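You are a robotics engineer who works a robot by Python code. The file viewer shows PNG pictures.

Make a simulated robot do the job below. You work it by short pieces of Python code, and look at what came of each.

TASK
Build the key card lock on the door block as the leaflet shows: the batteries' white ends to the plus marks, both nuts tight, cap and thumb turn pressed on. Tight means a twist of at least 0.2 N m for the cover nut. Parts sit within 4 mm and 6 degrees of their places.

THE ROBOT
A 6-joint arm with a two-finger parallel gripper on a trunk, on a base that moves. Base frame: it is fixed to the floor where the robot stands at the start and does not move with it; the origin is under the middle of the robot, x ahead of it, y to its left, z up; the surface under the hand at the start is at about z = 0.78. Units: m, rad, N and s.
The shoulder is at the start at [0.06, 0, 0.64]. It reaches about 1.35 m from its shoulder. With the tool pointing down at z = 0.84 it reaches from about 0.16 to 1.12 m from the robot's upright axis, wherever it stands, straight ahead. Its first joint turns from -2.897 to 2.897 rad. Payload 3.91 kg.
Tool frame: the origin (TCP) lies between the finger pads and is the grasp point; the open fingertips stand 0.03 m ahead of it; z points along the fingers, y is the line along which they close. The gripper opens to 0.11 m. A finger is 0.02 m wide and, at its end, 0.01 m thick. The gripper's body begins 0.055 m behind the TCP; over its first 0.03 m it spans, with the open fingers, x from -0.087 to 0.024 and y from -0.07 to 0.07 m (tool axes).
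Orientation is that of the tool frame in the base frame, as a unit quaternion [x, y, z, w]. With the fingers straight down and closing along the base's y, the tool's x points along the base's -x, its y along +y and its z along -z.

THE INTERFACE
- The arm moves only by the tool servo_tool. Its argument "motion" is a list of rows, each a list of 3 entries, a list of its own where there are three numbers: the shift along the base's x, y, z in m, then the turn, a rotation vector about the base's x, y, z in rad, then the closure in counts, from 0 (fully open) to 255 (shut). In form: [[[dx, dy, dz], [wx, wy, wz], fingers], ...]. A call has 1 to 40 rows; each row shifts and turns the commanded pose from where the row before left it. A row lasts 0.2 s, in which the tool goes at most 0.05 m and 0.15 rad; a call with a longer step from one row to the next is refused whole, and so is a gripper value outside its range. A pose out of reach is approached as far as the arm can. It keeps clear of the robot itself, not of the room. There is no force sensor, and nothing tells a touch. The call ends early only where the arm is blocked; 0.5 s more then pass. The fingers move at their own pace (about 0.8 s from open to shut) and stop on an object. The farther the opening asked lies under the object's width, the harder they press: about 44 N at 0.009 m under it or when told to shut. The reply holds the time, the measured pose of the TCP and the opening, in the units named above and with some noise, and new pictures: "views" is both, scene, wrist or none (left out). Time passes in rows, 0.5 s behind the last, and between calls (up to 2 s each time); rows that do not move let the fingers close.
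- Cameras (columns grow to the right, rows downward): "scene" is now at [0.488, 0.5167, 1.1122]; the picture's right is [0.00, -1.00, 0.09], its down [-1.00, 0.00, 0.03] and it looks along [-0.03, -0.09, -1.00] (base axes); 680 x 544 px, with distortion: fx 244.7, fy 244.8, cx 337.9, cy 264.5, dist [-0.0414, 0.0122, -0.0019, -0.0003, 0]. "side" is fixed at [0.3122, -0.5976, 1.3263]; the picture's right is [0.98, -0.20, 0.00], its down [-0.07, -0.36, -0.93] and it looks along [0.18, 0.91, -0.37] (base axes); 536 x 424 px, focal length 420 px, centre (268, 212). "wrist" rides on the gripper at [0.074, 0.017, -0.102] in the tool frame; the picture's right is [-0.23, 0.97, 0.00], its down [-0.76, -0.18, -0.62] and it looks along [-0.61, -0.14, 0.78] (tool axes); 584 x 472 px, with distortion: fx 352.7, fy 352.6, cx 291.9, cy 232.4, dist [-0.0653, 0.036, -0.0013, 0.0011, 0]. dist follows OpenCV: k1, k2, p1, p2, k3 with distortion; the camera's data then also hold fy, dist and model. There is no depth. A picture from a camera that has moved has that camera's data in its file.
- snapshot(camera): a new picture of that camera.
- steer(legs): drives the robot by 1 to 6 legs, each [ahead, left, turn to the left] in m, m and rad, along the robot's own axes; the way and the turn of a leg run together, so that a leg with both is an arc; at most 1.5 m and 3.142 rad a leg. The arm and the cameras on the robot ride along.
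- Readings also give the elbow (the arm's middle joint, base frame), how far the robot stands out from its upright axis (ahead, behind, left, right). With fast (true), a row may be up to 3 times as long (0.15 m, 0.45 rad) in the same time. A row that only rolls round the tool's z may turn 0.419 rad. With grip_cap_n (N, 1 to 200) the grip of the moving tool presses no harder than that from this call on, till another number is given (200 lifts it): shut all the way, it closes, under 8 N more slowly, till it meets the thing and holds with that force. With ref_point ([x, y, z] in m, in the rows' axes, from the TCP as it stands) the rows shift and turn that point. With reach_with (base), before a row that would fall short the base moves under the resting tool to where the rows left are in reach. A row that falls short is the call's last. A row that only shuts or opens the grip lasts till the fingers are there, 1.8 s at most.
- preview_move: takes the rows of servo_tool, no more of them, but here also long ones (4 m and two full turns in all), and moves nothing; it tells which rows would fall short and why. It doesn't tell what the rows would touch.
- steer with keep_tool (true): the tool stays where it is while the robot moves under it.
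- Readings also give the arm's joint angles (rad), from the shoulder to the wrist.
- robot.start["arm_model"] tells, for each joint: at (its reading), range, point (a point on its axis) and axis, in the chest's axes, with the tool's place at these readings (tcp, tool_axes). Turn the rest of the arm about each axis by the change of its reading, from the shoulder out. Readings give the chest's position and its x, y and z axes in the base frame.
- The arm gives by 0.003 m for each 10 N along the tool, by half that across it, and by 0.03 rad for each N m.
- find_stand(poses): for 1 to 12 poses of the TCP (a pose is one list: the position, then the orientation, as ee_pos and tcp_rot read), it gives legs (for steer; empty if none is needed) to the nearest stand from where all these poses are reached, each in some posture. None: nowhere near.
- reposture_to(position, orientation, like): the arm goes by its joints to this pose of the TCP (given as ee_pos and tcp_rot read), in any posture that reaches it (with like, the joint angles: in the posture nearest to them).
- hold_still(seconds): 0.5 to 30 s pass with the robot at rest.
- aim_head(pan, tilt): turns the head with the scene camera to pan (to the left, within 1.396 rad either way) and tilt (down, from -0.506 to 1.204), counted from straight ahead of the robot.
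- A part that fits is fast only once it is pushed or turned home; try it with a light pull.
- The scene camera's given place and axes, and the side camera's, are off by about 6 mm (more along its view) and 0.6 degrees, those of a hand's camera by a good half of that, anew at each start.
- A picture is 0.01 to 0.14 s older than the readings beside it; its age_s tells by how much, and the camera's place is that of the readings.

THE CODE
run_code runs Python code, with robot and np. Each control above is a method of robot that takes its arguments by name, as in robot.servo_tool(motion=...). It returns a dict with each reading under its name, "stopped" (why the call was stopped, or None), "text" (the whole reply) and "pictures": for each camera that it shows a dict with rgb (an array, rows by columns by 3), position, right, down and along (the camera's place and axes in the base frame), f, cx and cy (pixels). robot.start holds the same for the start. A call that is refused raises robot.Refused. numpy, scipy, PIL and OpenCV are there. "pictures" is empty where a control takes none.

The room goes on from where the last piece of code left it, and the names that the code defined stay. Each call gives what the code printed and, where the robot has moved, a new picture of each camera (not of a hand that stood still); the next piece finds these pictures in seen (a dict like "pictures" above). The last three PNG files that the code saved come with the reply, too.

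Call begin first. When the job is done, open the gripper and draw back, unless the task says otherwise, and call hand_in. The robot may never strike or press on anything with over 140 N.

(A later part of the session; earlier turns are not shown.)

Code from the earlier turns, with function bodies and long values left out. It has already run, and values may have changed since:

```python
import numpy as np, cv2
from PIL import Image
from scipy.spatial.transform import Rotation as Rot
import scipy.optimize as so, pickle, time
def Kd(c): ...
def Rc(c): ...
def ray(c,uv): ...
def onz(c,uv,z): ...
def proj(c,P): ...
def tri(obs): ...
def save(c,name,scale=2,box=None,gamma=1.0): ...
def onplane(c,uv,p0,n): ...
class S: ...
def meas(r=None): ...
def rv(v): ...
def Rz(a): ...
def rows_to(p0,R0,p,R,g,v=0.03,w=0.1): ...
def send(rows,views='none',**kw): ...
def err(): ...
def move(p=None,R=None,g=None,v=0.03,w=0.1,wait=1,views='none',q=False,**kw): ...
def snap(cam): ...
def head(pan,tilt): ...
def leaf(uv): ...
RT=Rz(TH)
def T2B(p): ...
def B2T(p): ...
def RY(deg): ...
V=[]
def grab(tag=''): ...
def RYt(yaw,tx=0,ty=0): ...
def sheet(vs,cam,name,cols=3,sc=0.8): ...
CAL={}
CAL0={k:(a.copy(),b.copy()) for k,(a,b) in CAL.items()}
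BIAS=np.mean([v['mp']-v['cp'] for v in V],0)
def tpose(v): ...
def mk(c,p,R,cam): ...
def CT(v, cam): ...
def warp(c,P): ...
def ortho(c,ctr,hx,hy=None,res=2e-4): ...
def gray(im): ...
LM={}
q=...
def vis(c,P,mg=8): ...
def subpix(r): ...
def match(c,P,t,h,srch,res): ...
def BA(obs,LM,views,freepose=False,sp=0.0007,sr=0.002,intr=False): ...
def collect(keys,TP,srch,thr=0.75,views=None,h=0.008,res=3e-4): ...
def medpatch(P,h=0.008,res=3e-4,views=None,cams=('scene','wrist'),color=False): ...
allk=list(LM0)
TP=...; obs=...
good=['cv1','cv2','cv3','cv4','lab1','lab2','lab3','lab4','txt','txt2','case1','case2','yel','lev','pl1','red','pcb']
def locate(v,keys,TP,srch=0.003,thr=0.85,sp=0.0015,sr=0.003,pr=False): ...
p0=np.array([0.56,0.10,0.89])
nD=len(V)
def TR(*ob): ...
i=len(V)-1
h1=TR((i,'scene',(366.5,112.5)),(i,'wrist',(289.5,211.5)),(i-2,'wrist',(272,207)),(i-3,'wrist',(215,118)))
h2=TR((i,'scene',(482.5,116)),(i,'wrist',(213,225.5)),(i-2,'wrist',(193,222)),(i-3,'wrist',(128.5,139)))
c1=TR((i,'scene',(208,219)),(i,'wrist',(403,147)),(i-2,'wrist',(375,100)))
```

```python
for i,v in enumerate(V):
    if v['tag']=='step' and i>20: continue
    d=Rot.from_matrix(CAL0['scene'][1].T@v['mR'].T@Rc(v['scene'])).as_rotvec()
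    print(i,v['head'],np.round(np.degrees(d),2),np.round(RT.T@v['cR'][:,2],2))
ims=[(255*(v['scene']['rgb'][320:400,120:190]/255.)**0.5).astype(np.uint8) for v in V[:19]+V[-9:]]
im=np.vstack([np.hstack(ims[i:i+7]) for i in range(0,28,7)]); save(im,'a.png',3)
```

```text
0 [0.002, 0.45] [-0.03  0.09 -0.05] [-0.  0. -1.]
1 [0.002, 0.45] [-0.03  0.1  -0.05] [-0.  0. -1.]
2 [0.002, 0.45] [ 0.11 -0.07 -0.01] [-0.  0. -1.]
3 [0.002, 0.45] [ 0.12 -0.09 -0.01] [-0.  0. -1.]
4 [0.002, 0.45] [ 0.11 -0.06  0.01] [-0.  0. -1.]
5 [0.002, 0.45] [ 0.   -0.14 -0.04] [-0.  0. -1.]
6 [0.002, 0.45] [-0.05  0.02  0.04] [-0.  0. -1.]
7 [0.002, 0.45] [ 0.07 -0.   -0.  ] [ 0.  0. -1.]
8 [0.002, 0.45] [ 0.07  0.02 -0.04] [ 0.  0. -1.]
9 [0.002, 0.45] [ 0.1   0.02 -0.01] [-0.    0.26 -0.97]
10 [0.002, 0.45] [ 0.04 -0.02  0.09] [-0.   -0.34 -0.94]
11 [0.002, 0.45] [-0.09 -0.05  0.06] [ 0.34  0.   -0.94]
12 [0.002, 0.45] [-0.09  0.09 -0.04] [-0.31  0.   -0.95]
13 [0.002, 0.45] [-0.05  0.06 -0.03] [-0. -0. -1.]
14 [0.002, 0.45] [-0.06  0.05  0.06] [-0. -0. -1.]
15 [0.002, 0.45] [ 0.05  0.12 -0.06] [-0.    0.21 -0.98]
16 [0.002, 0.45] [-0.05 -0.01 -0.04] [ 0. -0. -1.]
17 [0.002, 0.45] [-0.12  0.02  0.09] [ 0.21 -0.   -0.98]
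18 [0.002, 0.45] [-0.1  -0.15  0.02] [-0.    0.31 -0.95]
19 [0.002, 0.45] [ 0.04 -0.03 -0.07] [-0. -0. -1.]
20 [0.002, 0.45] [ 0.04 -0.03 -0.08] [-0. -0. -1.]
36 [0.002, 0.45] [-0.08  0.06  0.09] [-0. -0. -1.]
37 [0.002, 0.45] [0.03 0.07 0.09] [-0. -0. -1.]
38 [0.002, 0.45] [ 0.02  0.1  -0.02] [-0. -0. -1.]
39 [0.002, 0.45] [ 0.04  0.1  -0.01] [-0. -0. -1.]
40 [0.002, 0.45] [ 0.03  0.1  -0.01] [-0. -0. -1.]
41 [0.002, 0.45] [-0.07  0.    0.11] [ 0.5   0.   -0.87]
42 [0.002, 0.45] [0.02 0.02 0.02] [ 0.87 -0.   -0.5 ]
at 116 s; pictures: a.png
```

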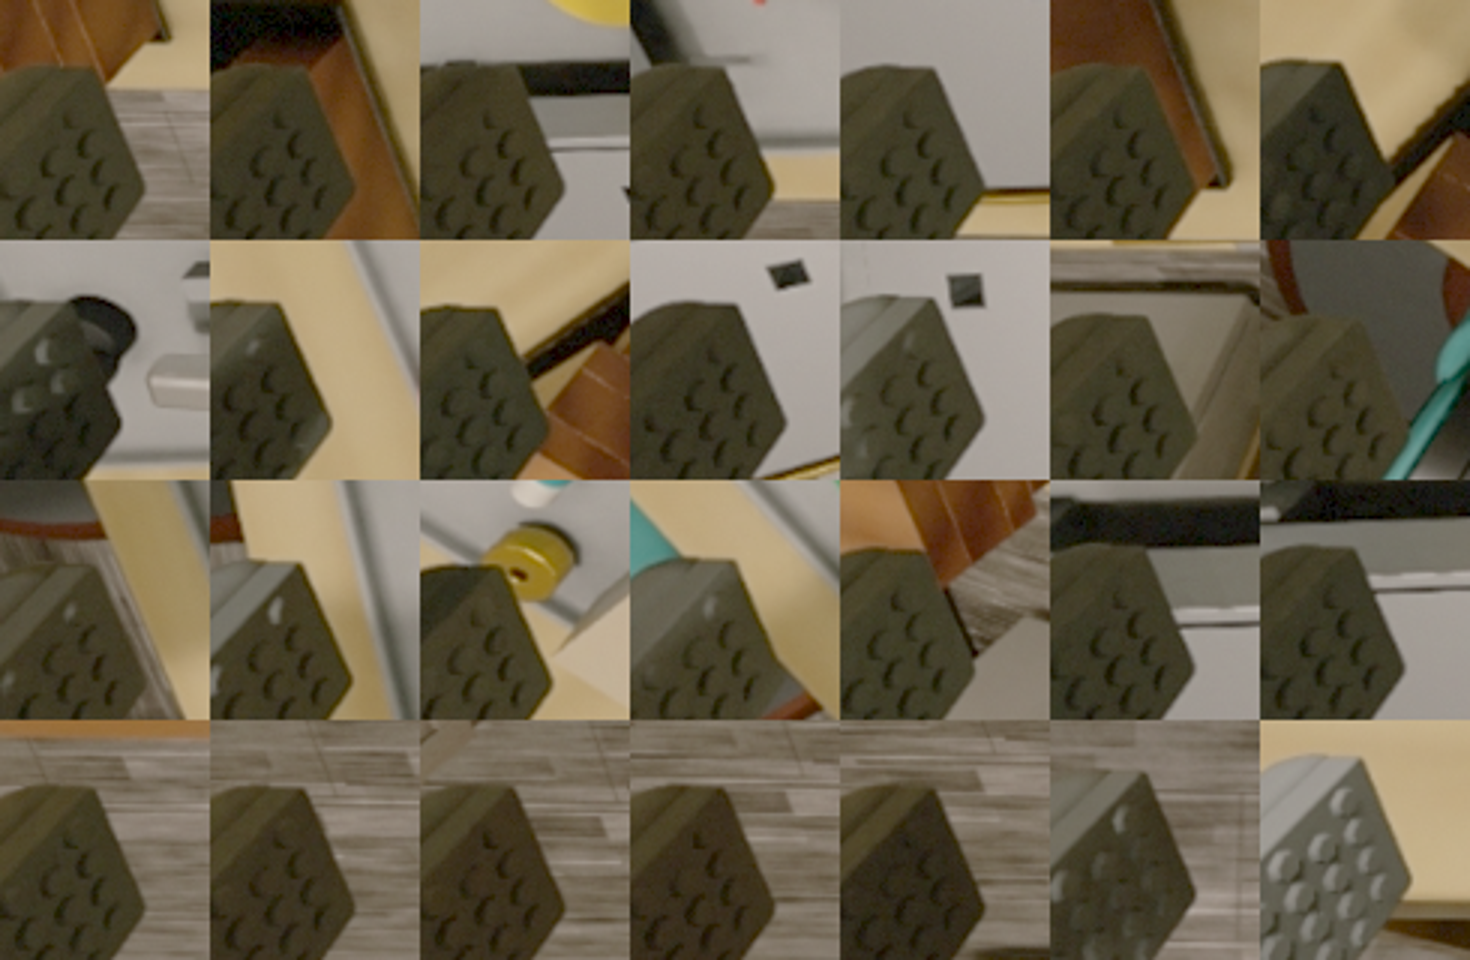

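```python
WOFF={'scene':np.zeros(6),'wrist':np.zeros(6)}
def mk(c,p,R,cam):
    t,Rm=CAL[cam]; w=WOFF[cam]; Rw=RT.T@rv(w[3:])@R@Rm
    d=dict(c); d['position']=RT.T@(p+R@t+w[:3]); d['right'],d['down'],d['along']=Rw.T; d['cam']=cam
    return d
from scipy.sparse import lil_matrix
def BA2(obs,LM,views,sp=0.001,sr=0.003,fobs=(),FP=None):
    keys=sorted({o[2] for o in obs}); ki={k:i for i,k in enumerate(keys)}; nv=len(views); nk=len(keys)
    nf=0 if FP is None else len(FP)
    x0=np.r_[np.zeros(12),WOFF['scene'],np.array([LM[k] for k in keys]).ravel(),np.zeros(6*nv),np.ravel(FP) if nf else []]
    grp={}
    for i,cam,k,uv in obs: grp.setdefault((i,cam),[]).append((ki[k],*uv))
    grp={k:np.array(v) for k,v in grp.items()}
    base={k:(a.copy(),b.copy()) for k,(a,b) in CAL.items()}
    def unpack(x):
        for j,cam in enumerate(['scene','wrist']): CAL[cam]=(base[cam][0]+x[6*j:6*j+3],rv(x[6*j+3:6*j+6])@base[cam][1])
        WOFF['scene']=x[12:18].copy()
        return x[18:18+3*nk].reshape(-1,3),x[18+3*nk:18+3*nk+6*nv].reshape(-1,6),x[18+3*nk+6*nv:].reshape(-1,3)
    def res(x,sep=False):
        L,D,F=unpack(x); out=[]
        for (i,cam),a in grp.items():
            v=views[i]; c=mk(v[cam],v['cp']+BIAS+D[i,:3],rv(D[i,3:])@v['cR'],cam)
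            out.append((proj(c,L[a[:,0].astype(int)])-a[:,1:]).ravel()/0.25)
        fo=[]
        for i,cam,j,uv in fobs:
            v=views[i]; p=v['cp']; R=v['cR']; fo.append((proj(mk(v[cam],p,R,cam),B2T(p+R@F[j]))-uv)/0.4)
        out=np.concatenate(out); fo=np.ravel(fo)
        if sep: return out*0.25,fo*0.4
        pm=[(v['cp']+BIAS+d[:3]-v['mp'])/0.0008 for v,d in zip(views,D)]
        return np.r_[out,fo,(D[:,:3]/sp).ravel(),(D[:,3:]/sr).ravel(),np.ravel(pm),x[12:15]/0.01,x[15:18]/0.02]
    sol=so.least_squares(res,x0,loss='soft_l1',f_scale=2,x_scale=1e-3,max_nfev=20)
    L,D,F=unpack(sol.x); e,fe=res(sol.x,True)
    for k in keys: LM[k]=L[ki[k]]
    print('n',len(obs),'median px',np.median(abs(e)),'rms',e.std(),'finger',fe.std() if len(fe) else None)
    for cam in CAL: print(cam,CAL[cam][0],np.round((CAL[cam][0]-CAL0[cam][0])*1e3,2),np.degrees(Rot.from_matrix(CAL[cam][1]@CAL0[cam][1].T).as_rotvec()))
    print('world',WOFF['scene'][:3]*1e3,np.degrees(WOFF['scene'][3:]),F)
    for v,d in zip(views,D): v['p']=v['cp']+BIAS+d[:3]; v['R']=rv(d[3:])@v['cR']
    return D,F
VC=V[:20]
for it in range(2):
    obs=collect(allk,TP,0.003,0.85,views=VC); D,_=BA2(obs,LM,VC)
    TP={k:medpatch(LM[k],views=VC)[0] for k in allk}
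for v,d in zip(VC,D): print(np.round((v['p']-v['cp'])*1e3,1),np.round((v['mp']-v['p'])*1e3,1),np.round(np.degrees(d[3:]),2),np.round(np.degrees(Rot.from_matrix(v['mR']@v['R'].T).as_rotvec()),2))
for i in [0,7,14,16,42]:
    v=V[i]; p,R=tpose(v); F=np.array([[-.01,.055,.03],[.01,.055,.03],[-.01,-.055,.03],[.01,-.055,.03]])
    print(i,np.round(proj(CT(v,'scene'),B2T(p+F@R.T)),1).tolist())
print(np.round(proj(CT(v,'wrist'),B2T(p+F@R.T)),1).tolist())
```

```text
n 471 median px 0.10188499674508478 rms 0.30802881082078043 finger None
scene [-0.0658 -0.0055 -0.0342] [-0.09 -5.49 -1.31] [ 0.5498 -0.9438 -0.3475]
wrist [ 0.073   0.0159 -0.1059] [-0.41 -1.36 -3.02] [-0.2531 -0.1545 -0.3   ]
world [-1.0945  1.2531 -2.8955] [ 0.021   0.0263 -0.0123] []
n 480 median px 0.09655032441804678 rms 0.2353811891003336 finger None
scene [-0.0658 -0.0055 -0.0342] [-0.12 -5.46 -1.31] [ 0.5621 -0.9422 -0.3392]
wrist [ 0.0732  0.0158 -0.1057] [-0.21 -1.4  -2.89] [-0.2681 -0.1973 -0.2943]
world [-1.1937  1.1995 -2.9385] [ 0.0501  0.0038 -0.0095] []
[-0.6 -1.4  1.3] [ 0.2 -0.3  0.8] [ 0.   -0.14  0.07] [ 0.24  0.05 -0.01]
[-1.7 -1.9  1.5] [-0.5 -0.6  0.6] [-0.02 -0.12  0.08] [ 0.26  0.03 -0.02]
[-1.6 -1.3  2.2] [-0.1  0.8  0.1] [-0.   -0.13  0.04] [0.11 0.15 0.14]
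[-2.4 -1.5  2.1] [ 0.2 -0.3 -0.1] [ 0.09 -0.2   0.06] [0.02 0.21 0.12]
[-2.1 -0.7  1.4] [ 0.1  0.7 -0. ] [-0.04 -0.1   0.05] [0.16 0.11 0.12]
[-0.7  0.6  1.3] [-0.1 -0.2 -0.6] [-0.15  0.02  0.1 ] [ 0.16 -0.14  0.08]
[-1.1 -0.1  1.4] [-0.5  0.7 -0.7] [ 0.03  0.02 -0.09] [0.22 0.03 0.1 ]
[-0.4 -0.5  1. ] [ 0.2  0.2 -0.2] [0.04 0.18 0.12] [ 0.19 -0.07  0.06]
[ 0.5 -1.5  1.1] [-0.1 -0.9  1.2] [0.16 0.2  0.18] [ 0.07 -0.09 -0.  ]
[-0.5 -1.1  1.7] [ 0.3  0.7 -0.3] [-0.13  0.01 -0.03] [ 0.2  -0.05  0.01]
[ 0.1 -0.9  2.4] [-0.2  0.6 -0.7] [ 0.05  0.03 -0.09] [0.13 0.25 0.16]
[ 0.4 -0.7  1.2] [-0.1  0.   0.5] [ 0.01  0.1  -0.28] [ 0.1  -0.    0.19]
[-0.7  0.3  1.2] [-0.8  0.2  0.3] [ 0.1  -0.06  0.  ] [ 0.28  0.04 -0.09]
[-0.2 -1.4  1.1] [-0.2 -1.2  0. ] [-0.07  0.32  0.1 ] [0.21 0.15 0.03]
[-1.5 -0.1  0.7] [ 0.4  0.6 -0.2] [-0.18 -0.27 -0.07] [0.09 0.35 0.09]
[-0.9 -1.8  0.7] [-0.2 -0.9 -0.7] [-0.24  0.2   0.03] [-0.06  0.3   0.02]
[-0.1 -1.7  1.3] [ 0.4 -0.9  0.2] [-0.18  0.07 -0.14] [-0.1   0.24  0.01]
[-0.5 -1.6  2.4] [0.1 0.2 0.1] [ 0.11 -0.18  0.2 ] [0.2  0.25 0.17]
[-0.3 -1.   2.1] [ 1.2  0.6 -0. ] [ 0.12  0.21 -0.1 ] [0.13 0.   0.1 ]
[-1.2 -1.2  2. ] [-0.5 -0.6 -0.3] [ 0.24 -0.23 -0.21] [0.12 0.15 0.03]
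0 [[154.6, 337.5], [172.4, 380.3], [490.0, 337.5], [474.7, 379.9]]
7 [[147.0, 336.1], [165.6, 379.1], [483.3, 336.1], [468.6, 378.8]]
14 [[155.1, 343.3], [172.7, 385.1], [486.4, 343.1], [471.6, 384.5]]
16 [[150.9, 343.7], [168.8, 385.4], [481.9, 343.5], [467.5, 384.8]]
42 [[157.1, 328.1], [174.4, 371.3], [487.9, 327.9], [473.1, 370.8]]
[[420.9, 166.6], [420.7, 123.0], [183.7, 213.5], [165.5, 177.6]]
at 116 s; pictures: none, as the robot has not moved
```

```python
def toTool(v,P):
    p,R=tpose(v); return (T2B(P)-p)@R
def fromTool(v,P):
    p,R=tpose(v); return B2T(p+np.array(P)@R.T)
i=42
for a,b in [((306,666),(1061,408)),((341,747),(1063,311)),((988,663),(453,536)),((959,742),(409,452))]:
    print(toTool(V[i],TR((i,'scene',np.array(a)/2-0.25),(i,'wrist',np.array(b)/2.5-0.3))))
def grid(im,x0,y0,res,step=0.01,name=None,gamma=1,col=(0,255,255),lab=('x','y')):
    # x0,y0: coordinates of pixel (0,0); both fall with row / column
    im=(255*(im/255.)**gamma).astype(np.uint8).copy(); H,W=im.shape[:2]
    xs=np.arange(np.ceil((x0-H*res)/step),np.floor(x0/step)+1)*step; ys=np.arange(np.ceil((y0-W*res)/step),np.floor(y0/step)+1)*step
    for x in xs:
        r=int(round((x0-x)/res)); cv2.putText(im,'%d'%round(x*1e3),(2,r+4),0,0.42,col,1,cv2.LINE_AA)
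        for y in ys:
            q=int(round((y0-y)/res)); cv2.drawMarker(im,(q,r),col,cv2.MARKER_CROSS,5,1)
    for y in ys: cv2.putText(im,'%d'%round(y*1e3),(int(round((y0-y)/res))-12,12),0,0.42,col,1,cv2.LINE_AA)
    if name: Image.fromarray(im).save(name)
    return im
def top(c,ctr,hx,hy=None,res=1e-4,step=0.01,gamma=0.7,name=None):
    hy=hy or hx; im=ortho(c,np.array(ctr,float),hx,hy,res)[0]
    return grid(im,ctr[0]+round(hx/res)*res,ctr[1]+round(hy/res)*res,res,step,name,gamma)
def front(c,ctr,hz,hy,res=1e-4,step=0.01,gamma=0.7,name=None,ax=1):
    zs=ctr[2]-np.arange(-round(hz/res),round(hz/res)+1)*res; ys=ctr[ax]-np.arange(-round(hy/res),round(hy/res)+1)*res
    P=np.stack(np.broadcast_arrays(*((ctr[0],ys[None,:],zs[:,None]) if ax==1 else (ys[None,:],ctr[1],zs[:,None]))),-1)
    return grid(warp(c,P)[0],zs[0],ys[0],res,step,name,gamma)
def show(ims,name='a.png',cols=None):
    cols=cols or len(ims); H=max(i.shape[0] for i in ims); W=max(i.shape[1] for i in ims)
    ims=[np.pad(i,((0,H-i.shape[0]+4),(0,W-i.shape[1]+4),(0,0)),constant_values=255) for i in ims]
    while len(ims)%cols: ims.append(ims[0]*0)
    Image.fromarray(np.vstack([np.hstack(ims[i:i+cols]) for i in range(0,len(ims),cols)])).save(name)
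def circ(c,P,r0,dr=0.0015,sign=1,n=72,N=None,arc=None,pr=False):
    # fit a circle lying in the level plane through P; sign=+1: dark inside
    P=np.array(P,float); g=np.log(c['rgb'].astype(np.float32).sum(2)+30) if N is None else N(c['rgb'].astype(np.float32))
    for it in range(3):
        a=np.linspace(0,2*np.pi,n,endpoint=False) if arc is None else np.radians(np.linspace(*arc,n)); rs=r0+np.linspace(-dr,dr,41)
        U=np.c_[np.cos(a),np.sin(a),0*a]; Q=P+U[:,None,:]*rs[None,:,None]
        uv=proj(c,Q.reshape(-1,3)).reshape(n,41,2).astype(np.float32)
        pr_=np.exp(cv2.remap(g,uv[...,0],uv[...,1],cv2.INTER_CUBIC)) if N is None else cv2.remap(g,uv[...,0],uv[...,1],cv2.INTER_CUBIC)
        d=np.gradient(cv2.GaussianBlur(pr_,(9,1),1.5),axis=1); d=d*sign if sign else abs(d)
        j=d.argmax(1); E=P+U*rs[j][:,None]
        sol=so.least_squares(lambda x:(np.linalg.norm(E[:,:2]-x[:2],axis=1)-x[2])*1e4,[P[0],P[1],r0],loss='cauchy',x_scale=1e-3)
        P[:2]=sol.x[:2]; r0=sol.x[2]
    return P,r0,np.median(abs(sol.fun))*0.1
for i in range(36,43):
    for nm,h in [('h1',h1),('h2',h2)]:
        ob=[]
        for cam in ['scene','wrist']:
            c=CT(V[i],cam)
            if vis(c,h,15):
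                P,r_,q=circ(c,h,0.0075,0.003); ob.append((c,proj(c,P))); 
        if len(ob)==2: print(i,nm,tri(ob),round(r_*2e3,1),round(q,2))
```

```text
[0.3639 0.7157 0.8689] [[0.8, -0.0], [0.5, 0.2]]
[-0.0084  0.0565  0.0296]
[0.3542 0.7153 0.8535] [[-0.7, 0.1], [-0.6, -0.2]]
[0.0098 0.0561 0.0289]
[0.3639 0.603  0.8703] [[-0.9, -0.2], [-0.5, 0.3]]
[-0.0095 -0.0562  0.029 ]
[0.3549 0.6027 0.854 ] [[-0.7, -0.2], [-0.4, 0.3]]
[ 0.0091 -0.0565  0.0293]
36 h2 (array([0.4594, 0.584 , 0.8675]), [array([-0.1, -0. ]), array([-0.1, -0. ])]) 15.8 0.01
37 h1 (array([0.4609, 0.6477, 0.867 ]), [array([-0.1, -0. ]), array([-0.1, -0. ])]) 15.9 0.0
37 h2 (array([0.4609, 0.5835, 0.8672]), [array([-0., -0.]), array([-0.,  0.])]) 16.0 0.01
38 h1 (array([0.4591, 0.6469, 0.867 ]), [array([0., 0.]), array([ 0., -0.])]) 15.7 0.01
38 h2 (array([0.4589, 0.5827, 0.8673]), [array([-0., -0.]), array([-0.,  0.])]) 15.7 0.0
39 h1 (array([0.4607, 0.648 , 0.8673]), [array([0.1, 0. ]), array([ 0., -0.])]) 15.7 0.01
39 h2 (array([0.4606, 0.5838, 0.8673]), [array([ 0., -0.]), array([ 0., -0.])]) 15.8 0.15
41 h1 (array([0.4616, 0.6488, 0.8682]), [array([-0.1, -0. ]), array([-0.,  0.])]) 15.8 0.14
41 h2 (array([0.4611, 0.5847, 0.868 ]), [array([-0.,  0.]), array([-0.,  0.])]) 15.7 0.1
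42 h1 (array([0.4563, 0.6494, 0.8707]), [array([-2. , -0.2]), array([-1.5,  0.2])]) 15.7 1.12
42 h2 (array([0.4562, 0.5863, 0.8704]), [array([-0.1,  0. ]), array([-0.1,  0. ])]) 11.2 0.72
at 116 s; pictures: none, as the robot has not moved
```

```python
i=42; v=V[i]
ob={}
for nm,h in [('h1',[0.460,0.648,0.867]),('h2',[0.460,0.584,0.867])]:
    c=CT(v,'scene'); print(circ(c,h,0.008,0.003))
TR((i,'scene',np.array((317,497))/2-0.25),(i,'wrist',np.array((1066,400))/2.5-0.3))
TR((i,'scene',np.array((412,596))/2-0.25),(i,'wrist',np.array((1055,175))/2.5-0.3))
TR((i,'scene',np.array((585,535))/2-0.25),(i,'wrist',np.array((815,385))/2.5-0.3))
TR((i,'scene',np.array((594,575))/2-0.25),(i,'wrist',np.array((806,294))/2.5-0.3))
TR((i,'scene',np.array((1036,577))/2-0.25),(i,'wrist',np.array((303,408))/2.5-0.3))
TR((i,'scene',np.array((519,158))/2-0.25),(i,'wrist',np.array((897,579))/2.5-0.3))
show([front(CT(v,cam),[0.400,0.635,0.845],0.035,0.1,res=1.25e-4,gamma=0.4) for cam in ['scene','wrist']],cols=1)
show([top(CT(V[37],cam),[0.47,0.54,0.867],0.09,0.21,res=2.5e-4,step=0.02,gamma=0.5) for cam in ['scene','wrist']],'b.png',cols=1)
```

```text
(array([0.4619, 0.648 , 0.867 ]), np.float64(0.00804934188160255), np.float64(0.011872055061874776))
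(array([0.4615, 0.5832, 0.867 ]), np.float64(0.00799408990381891), np.float64(0.010182309294930886))
[0.3996 0.7271 0.8689] [[4.3, 0.7], [2.7, 1.2]]
[0.4012 0.7303 0.8223] [[-1.0, -0.1], [-1.0, -0.2]]
[0.4004 0.675  0.8545] [[0.3, 0.0], [0.2, 0.0]]
[0.4009 0.676  0.8352] [[-0.9, -0.1], [-0.8, 0.0]]
[0.3998 0.5575 0.8354] [[-1.1, -0.1], [-0.7, 0.5]]
[0.4595 0.6877 0.9094] [[-0.4, -0.1], [-0.2, -0.1]]
at 116 s; pictures: a.png, b.png
```

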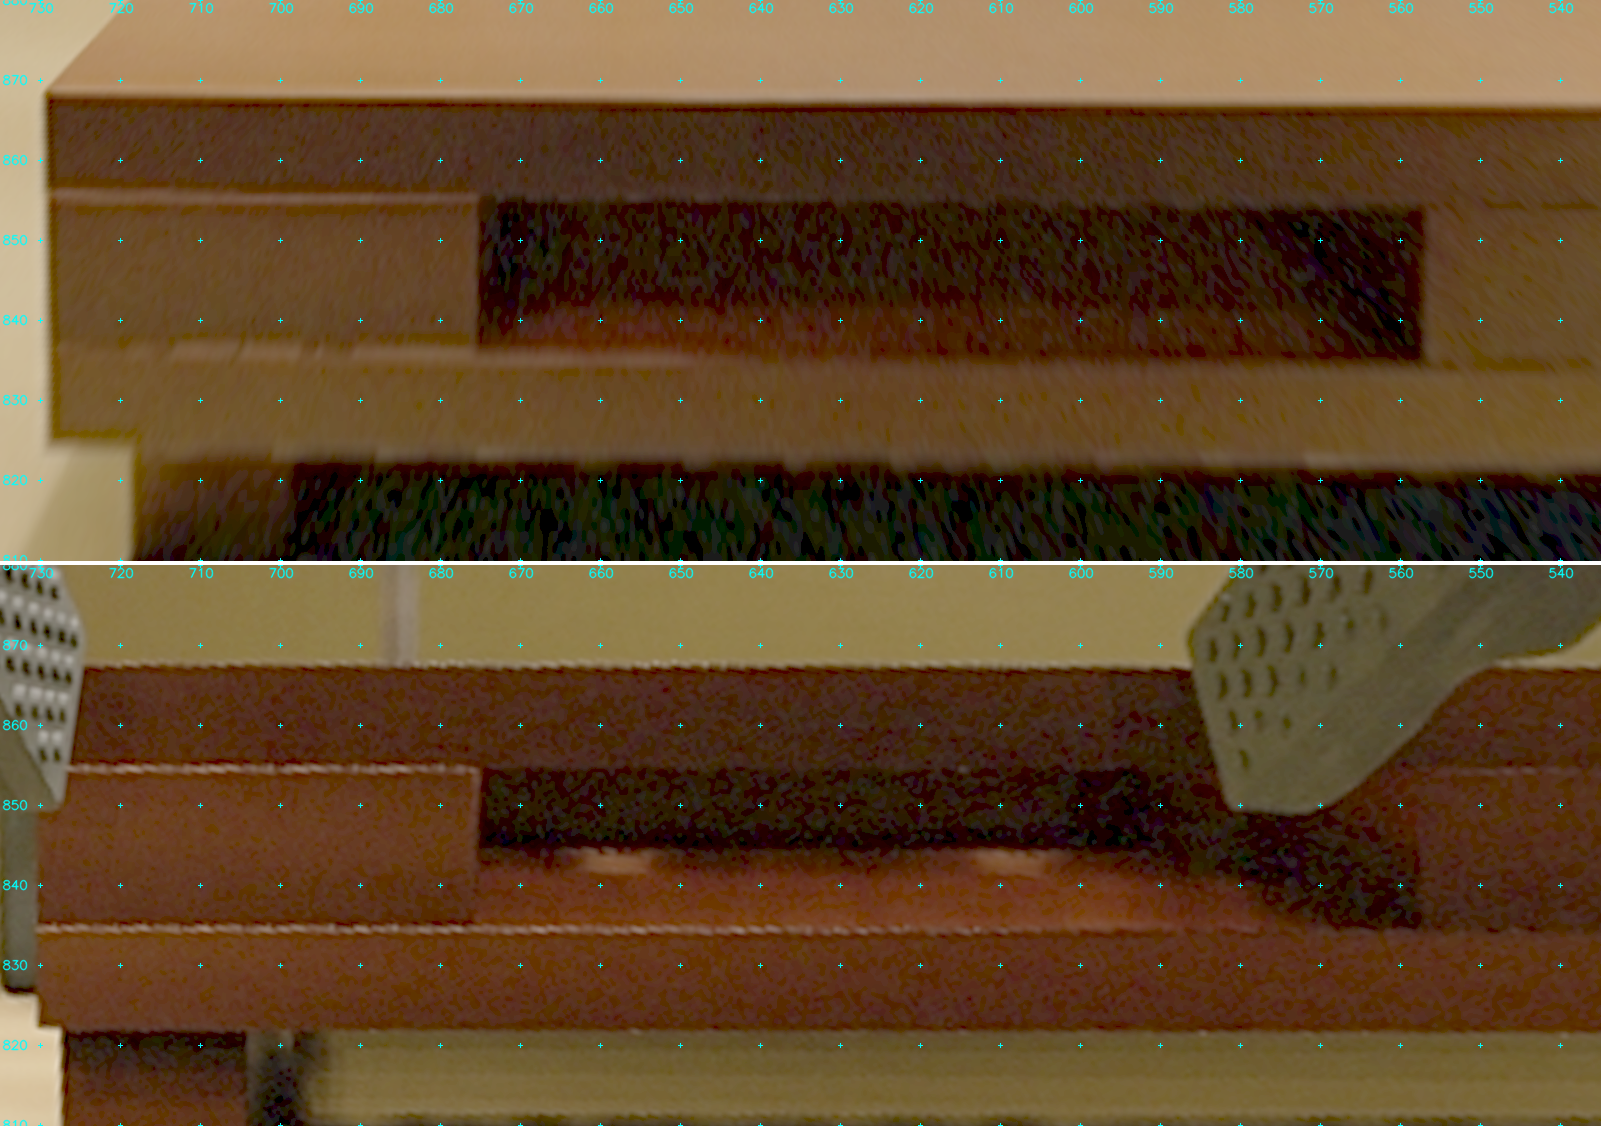

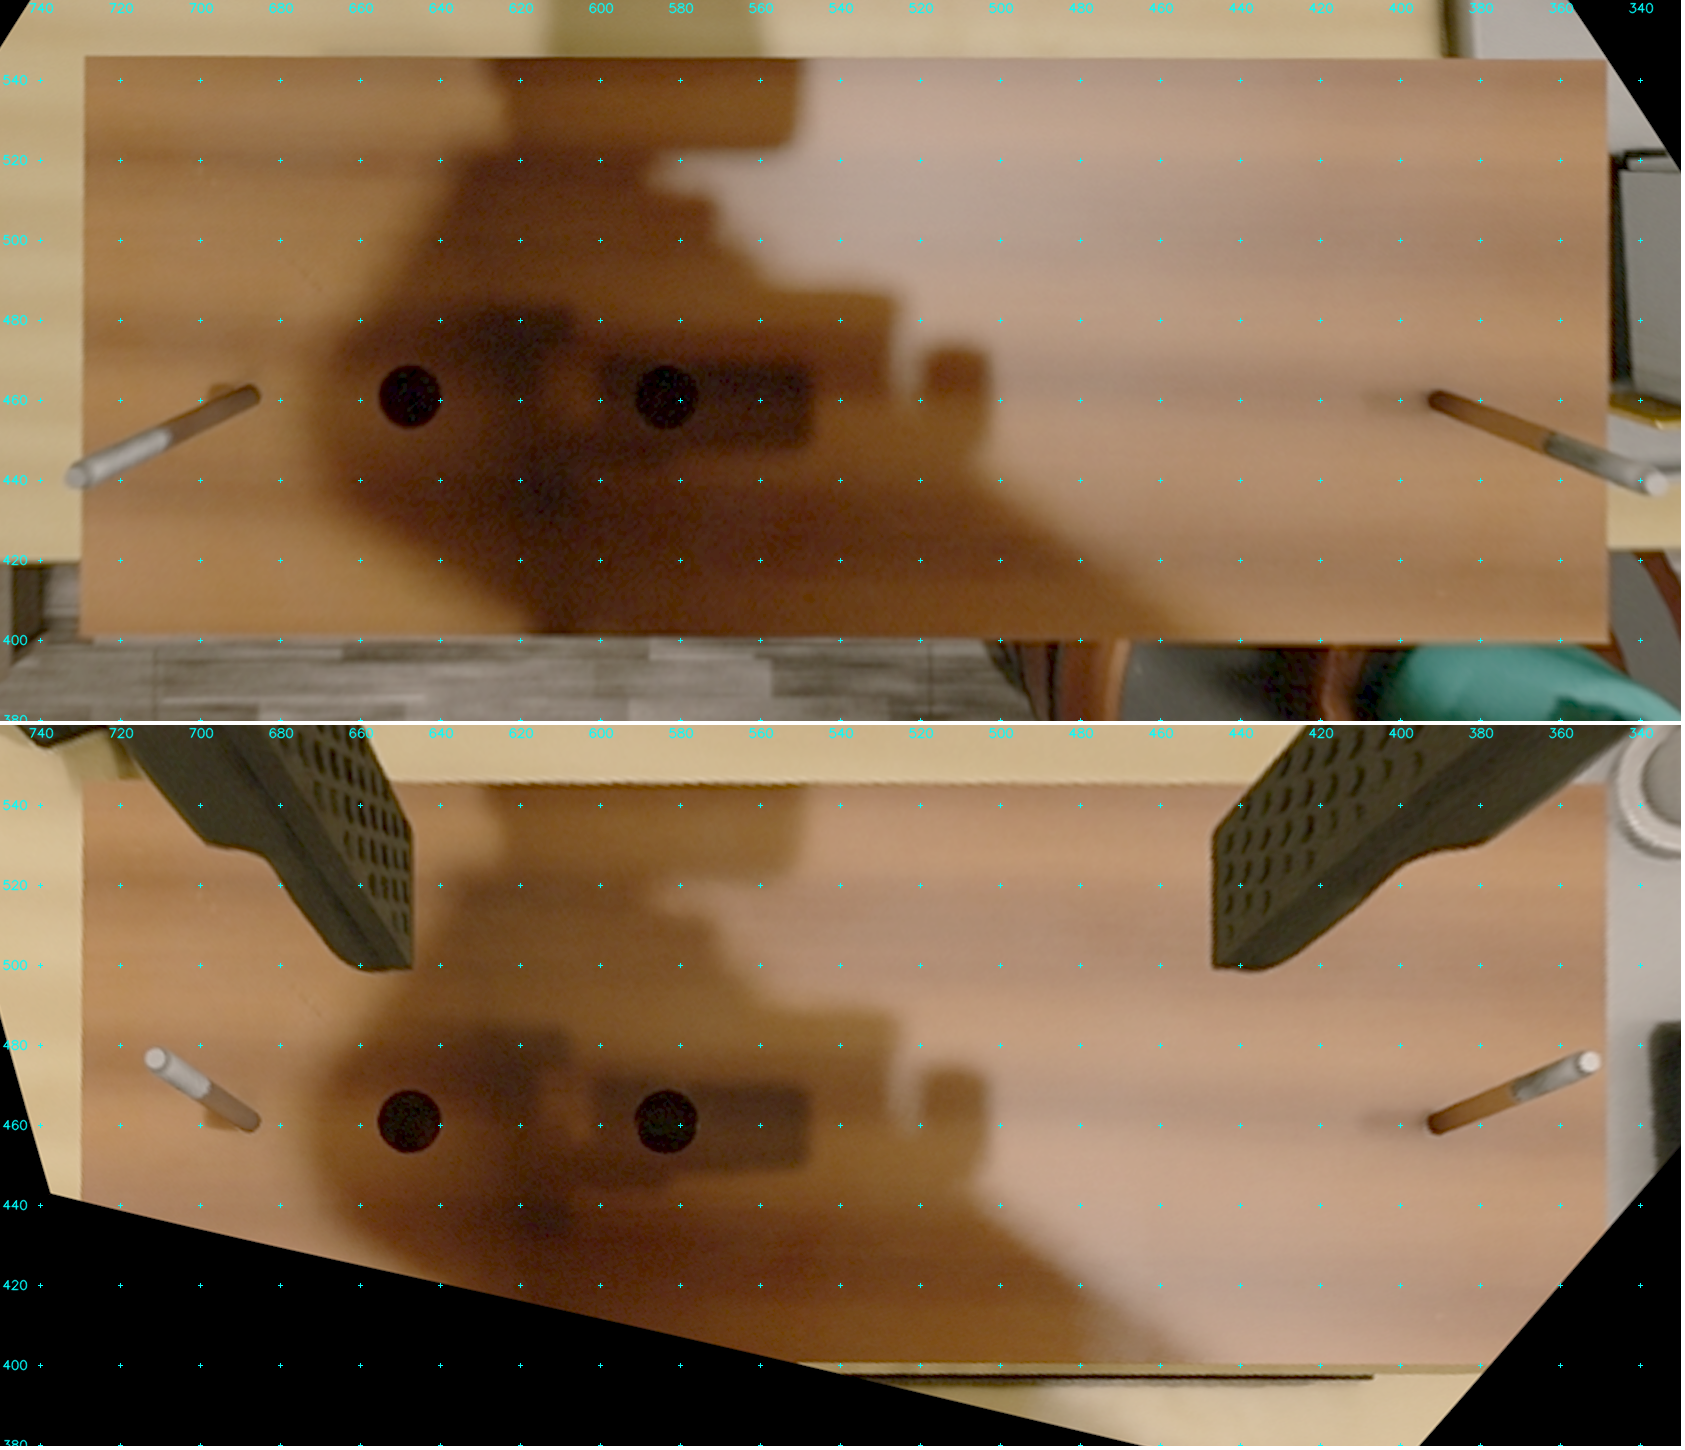

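```python
move(T2B([0.33,0.62,0.98]),RYt(0,0,-20),wait=0,q=True)
move(T2B([0.40,0.22,0.98]),RY(0),wait=0,q=True)
n0=len(V)
for p,y,tx,ty in [((0.44,0.19,0.89),0,0,0),((0.36,0.19,0.88),0,0,-40),((0.42,0.12,0.92),-90,0,0),((0.46,0.12,0.89),-90,0,0)]:
    move(T2B(p),RYt(y,tx,ty),wait=2); v=grab('case'); locate(v,good,TP,pr=True)
sheet(V[n0:],'scene','a.png',2,1.3); sheet(V[n0:],'wrist','b.png',2,1.3)
```

```text
t 122.8 at [0.3875 0.278  0.8915] err mm [-3.4  0.7  1.5] deg [0.2  0.25 0.06] w 0.11
n 4 res 0.17 dp [-2.33  1.34  0.47] dr [-0.02  0.04 -0.13]
t 125.6 at [0.3106 0.2576 0.8821] err mm [-2.  -3.1  2.1] deg [0.43 0.04 0.26] w 0.11
n 11 res 0.08 dp [-2.69 -1.51  1.5 ] dr [ 0.2  -0.02 -0.02]
t 130.1 at [0.3833 0.2051 0.9231] err mm [-2.6  0.4  3.1] deg [ 0.36 -0.29 -0.14] w 0.11
n 5 res 0.12 dp [-2.1  -0.81  2.95] dr [ 0.18 -0.14 -0.05]
t 131.4 at [0.4234 0.2109 0.8937] err mm [-1.6 -2.1  3.7] deg [ 0.36 -0.29 -0.07] w 0.11
n 4 res 0.09 dp [-1.53 -0.97  3.87] dr [ 0.06 -0.11 -0.  ]
at 132 s; pictures: scene, wrist, side, a.png, b.png
```

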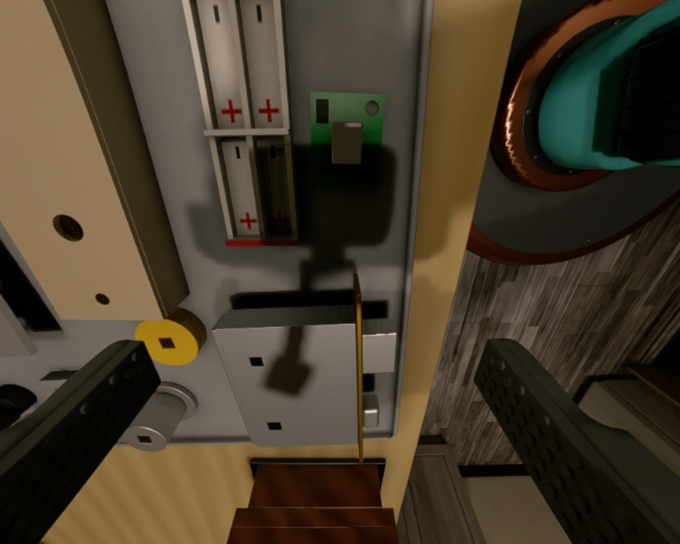

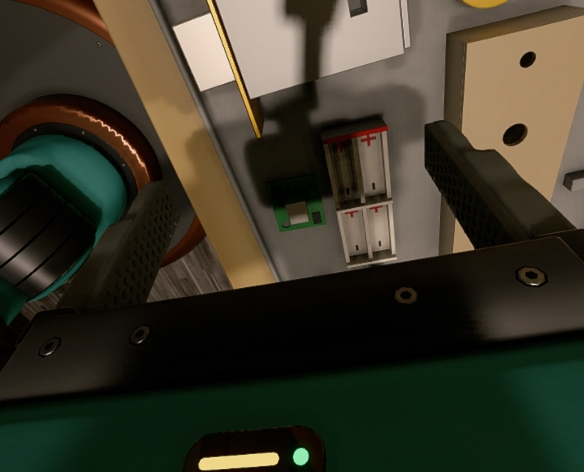

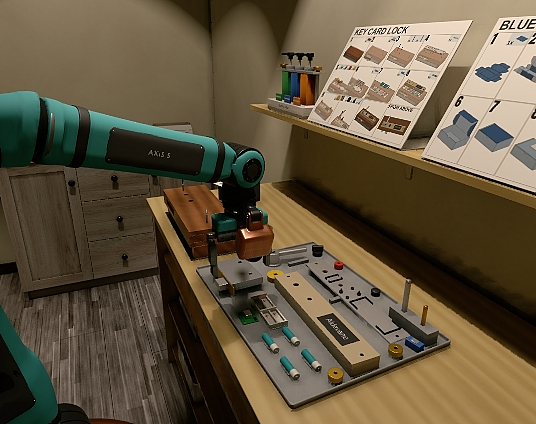

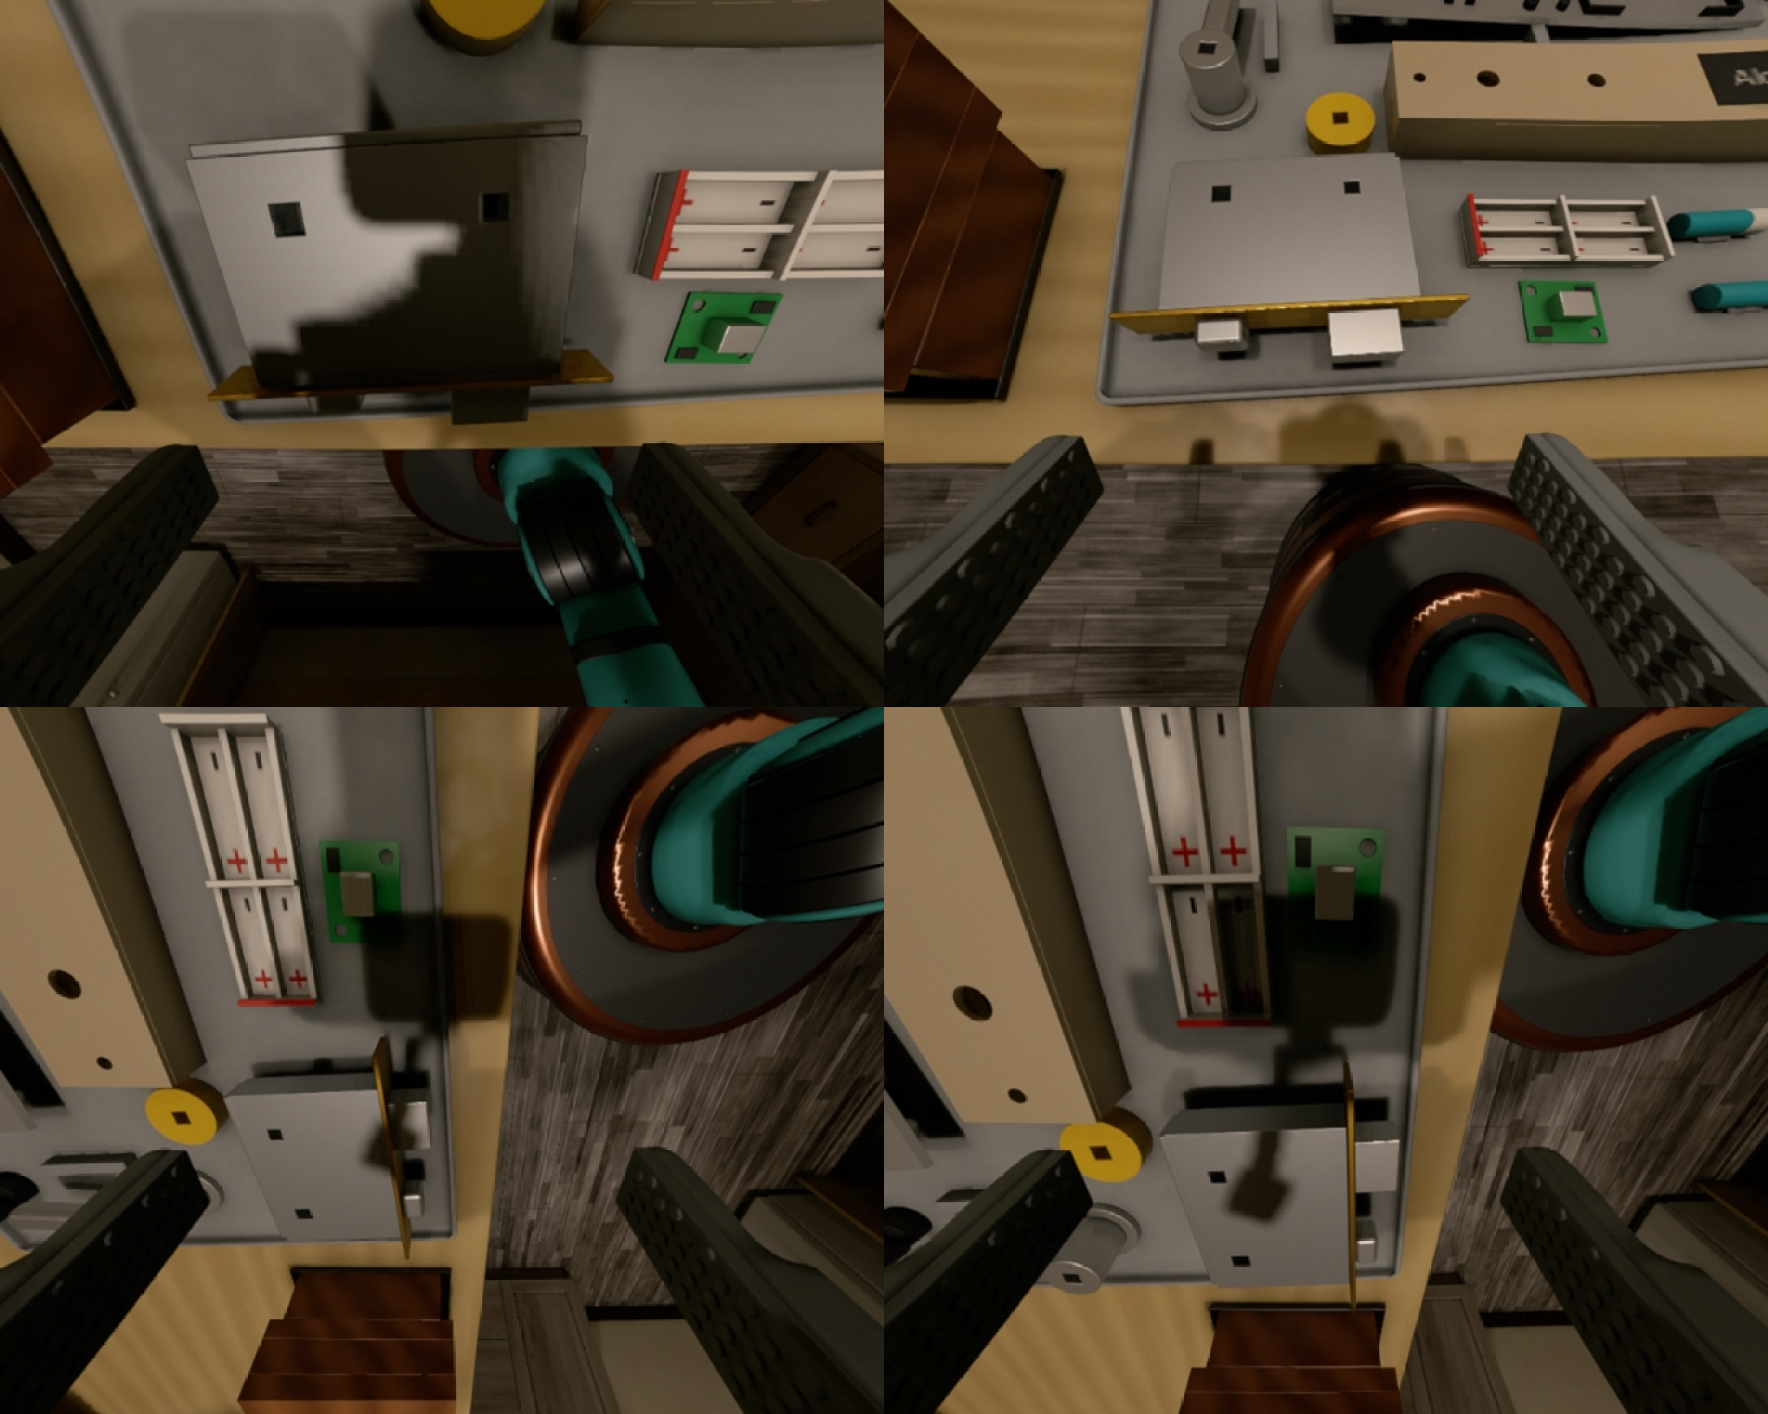

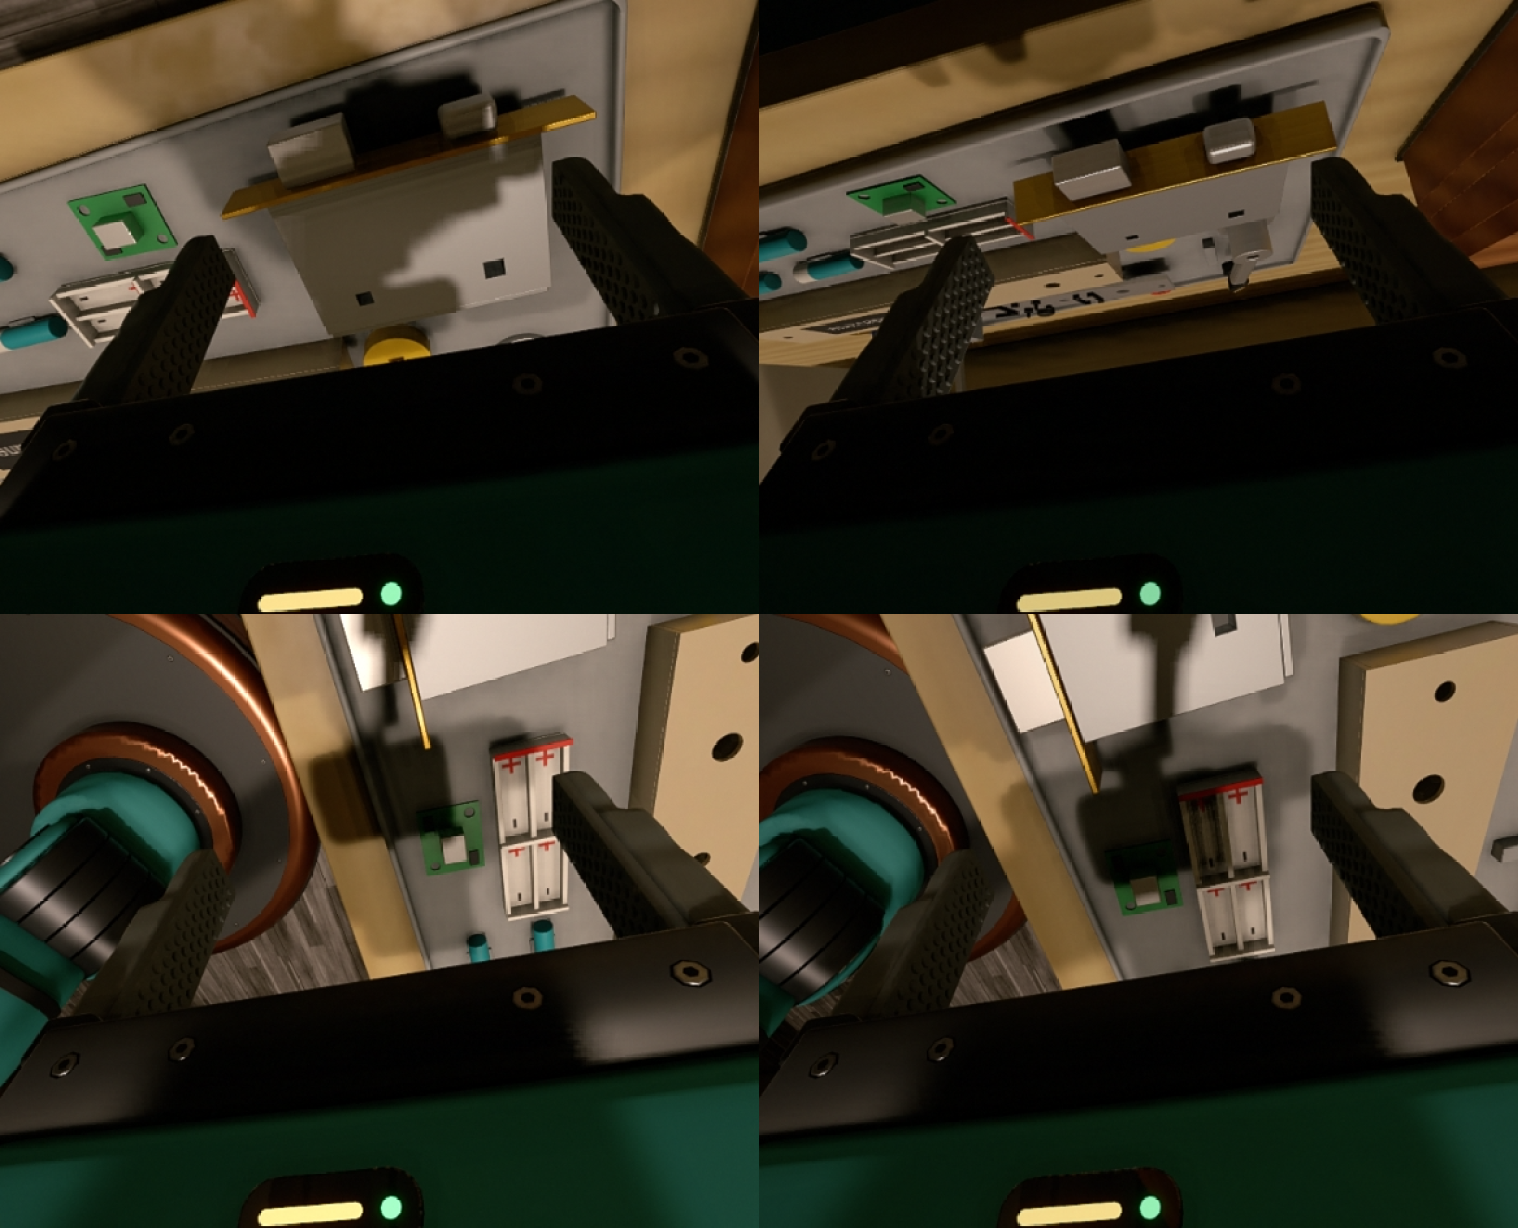

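```python
print(n0)
i=n0+1
for a,b in [((1329-884,312),(1131-759,187)),((1398-884,309),(1063-759,200)),((1330-884,356),(1122-759,165)),((1404-884,353),(1056-759,178)),((1111-884,316),(1335-759,149)),((1469-884,295),(1018-759,225))]:
    TR((i,'scene',np.array(a)/1.3),(i,'wrist',np.array(b)/1.3))
show([top(CT(V[n0+1],'scene'),[0.468,0.2,0.8183],0.06,0.09,res=1.25e-4,gamma=0.7)],'a.png')
show([front(CT(V[n0+1],'wrist'),[0.437,0.2,0.808],0.025,0.09,res=1.25e-4,gamma=0.5),front(CT(V[n0+1],'wrist'),[0.417,0.2,0.808],0.025,0.09,res=1.25e-4,gamma=0.5),front(CT(V[n0+3],'scene'),[0.468,0.143,0.808],0.025,0.07,res=1.25e-4,gamma=0.6,ax=0)],'b.png',cols=1)
```

```text
43
[0.4345 0.1811 0.8166] [[-0.5, -0.1], [-0.5, 0.1]]
[0.4366 0.1483 0.8144] [[2.7, 0.3], [2.3, -0.7]]
[0.4153 0.1808 0.8149] [[-0.7, -0.1], [-0.7, 0.1]]
[0.4171 0.1492 0.813 ] [[-1.9, -0.2], [-1.6, 0.6]]
[0.4313 0.2746 0.8207] [[-1.2, -0.2], [-1.0, -0.3]]
[0.4411 0.1201 0.8204] [[-0.5, -0.0], [-0.3, 0.2]]
at 132 s; pictures: a.png, b.png
```

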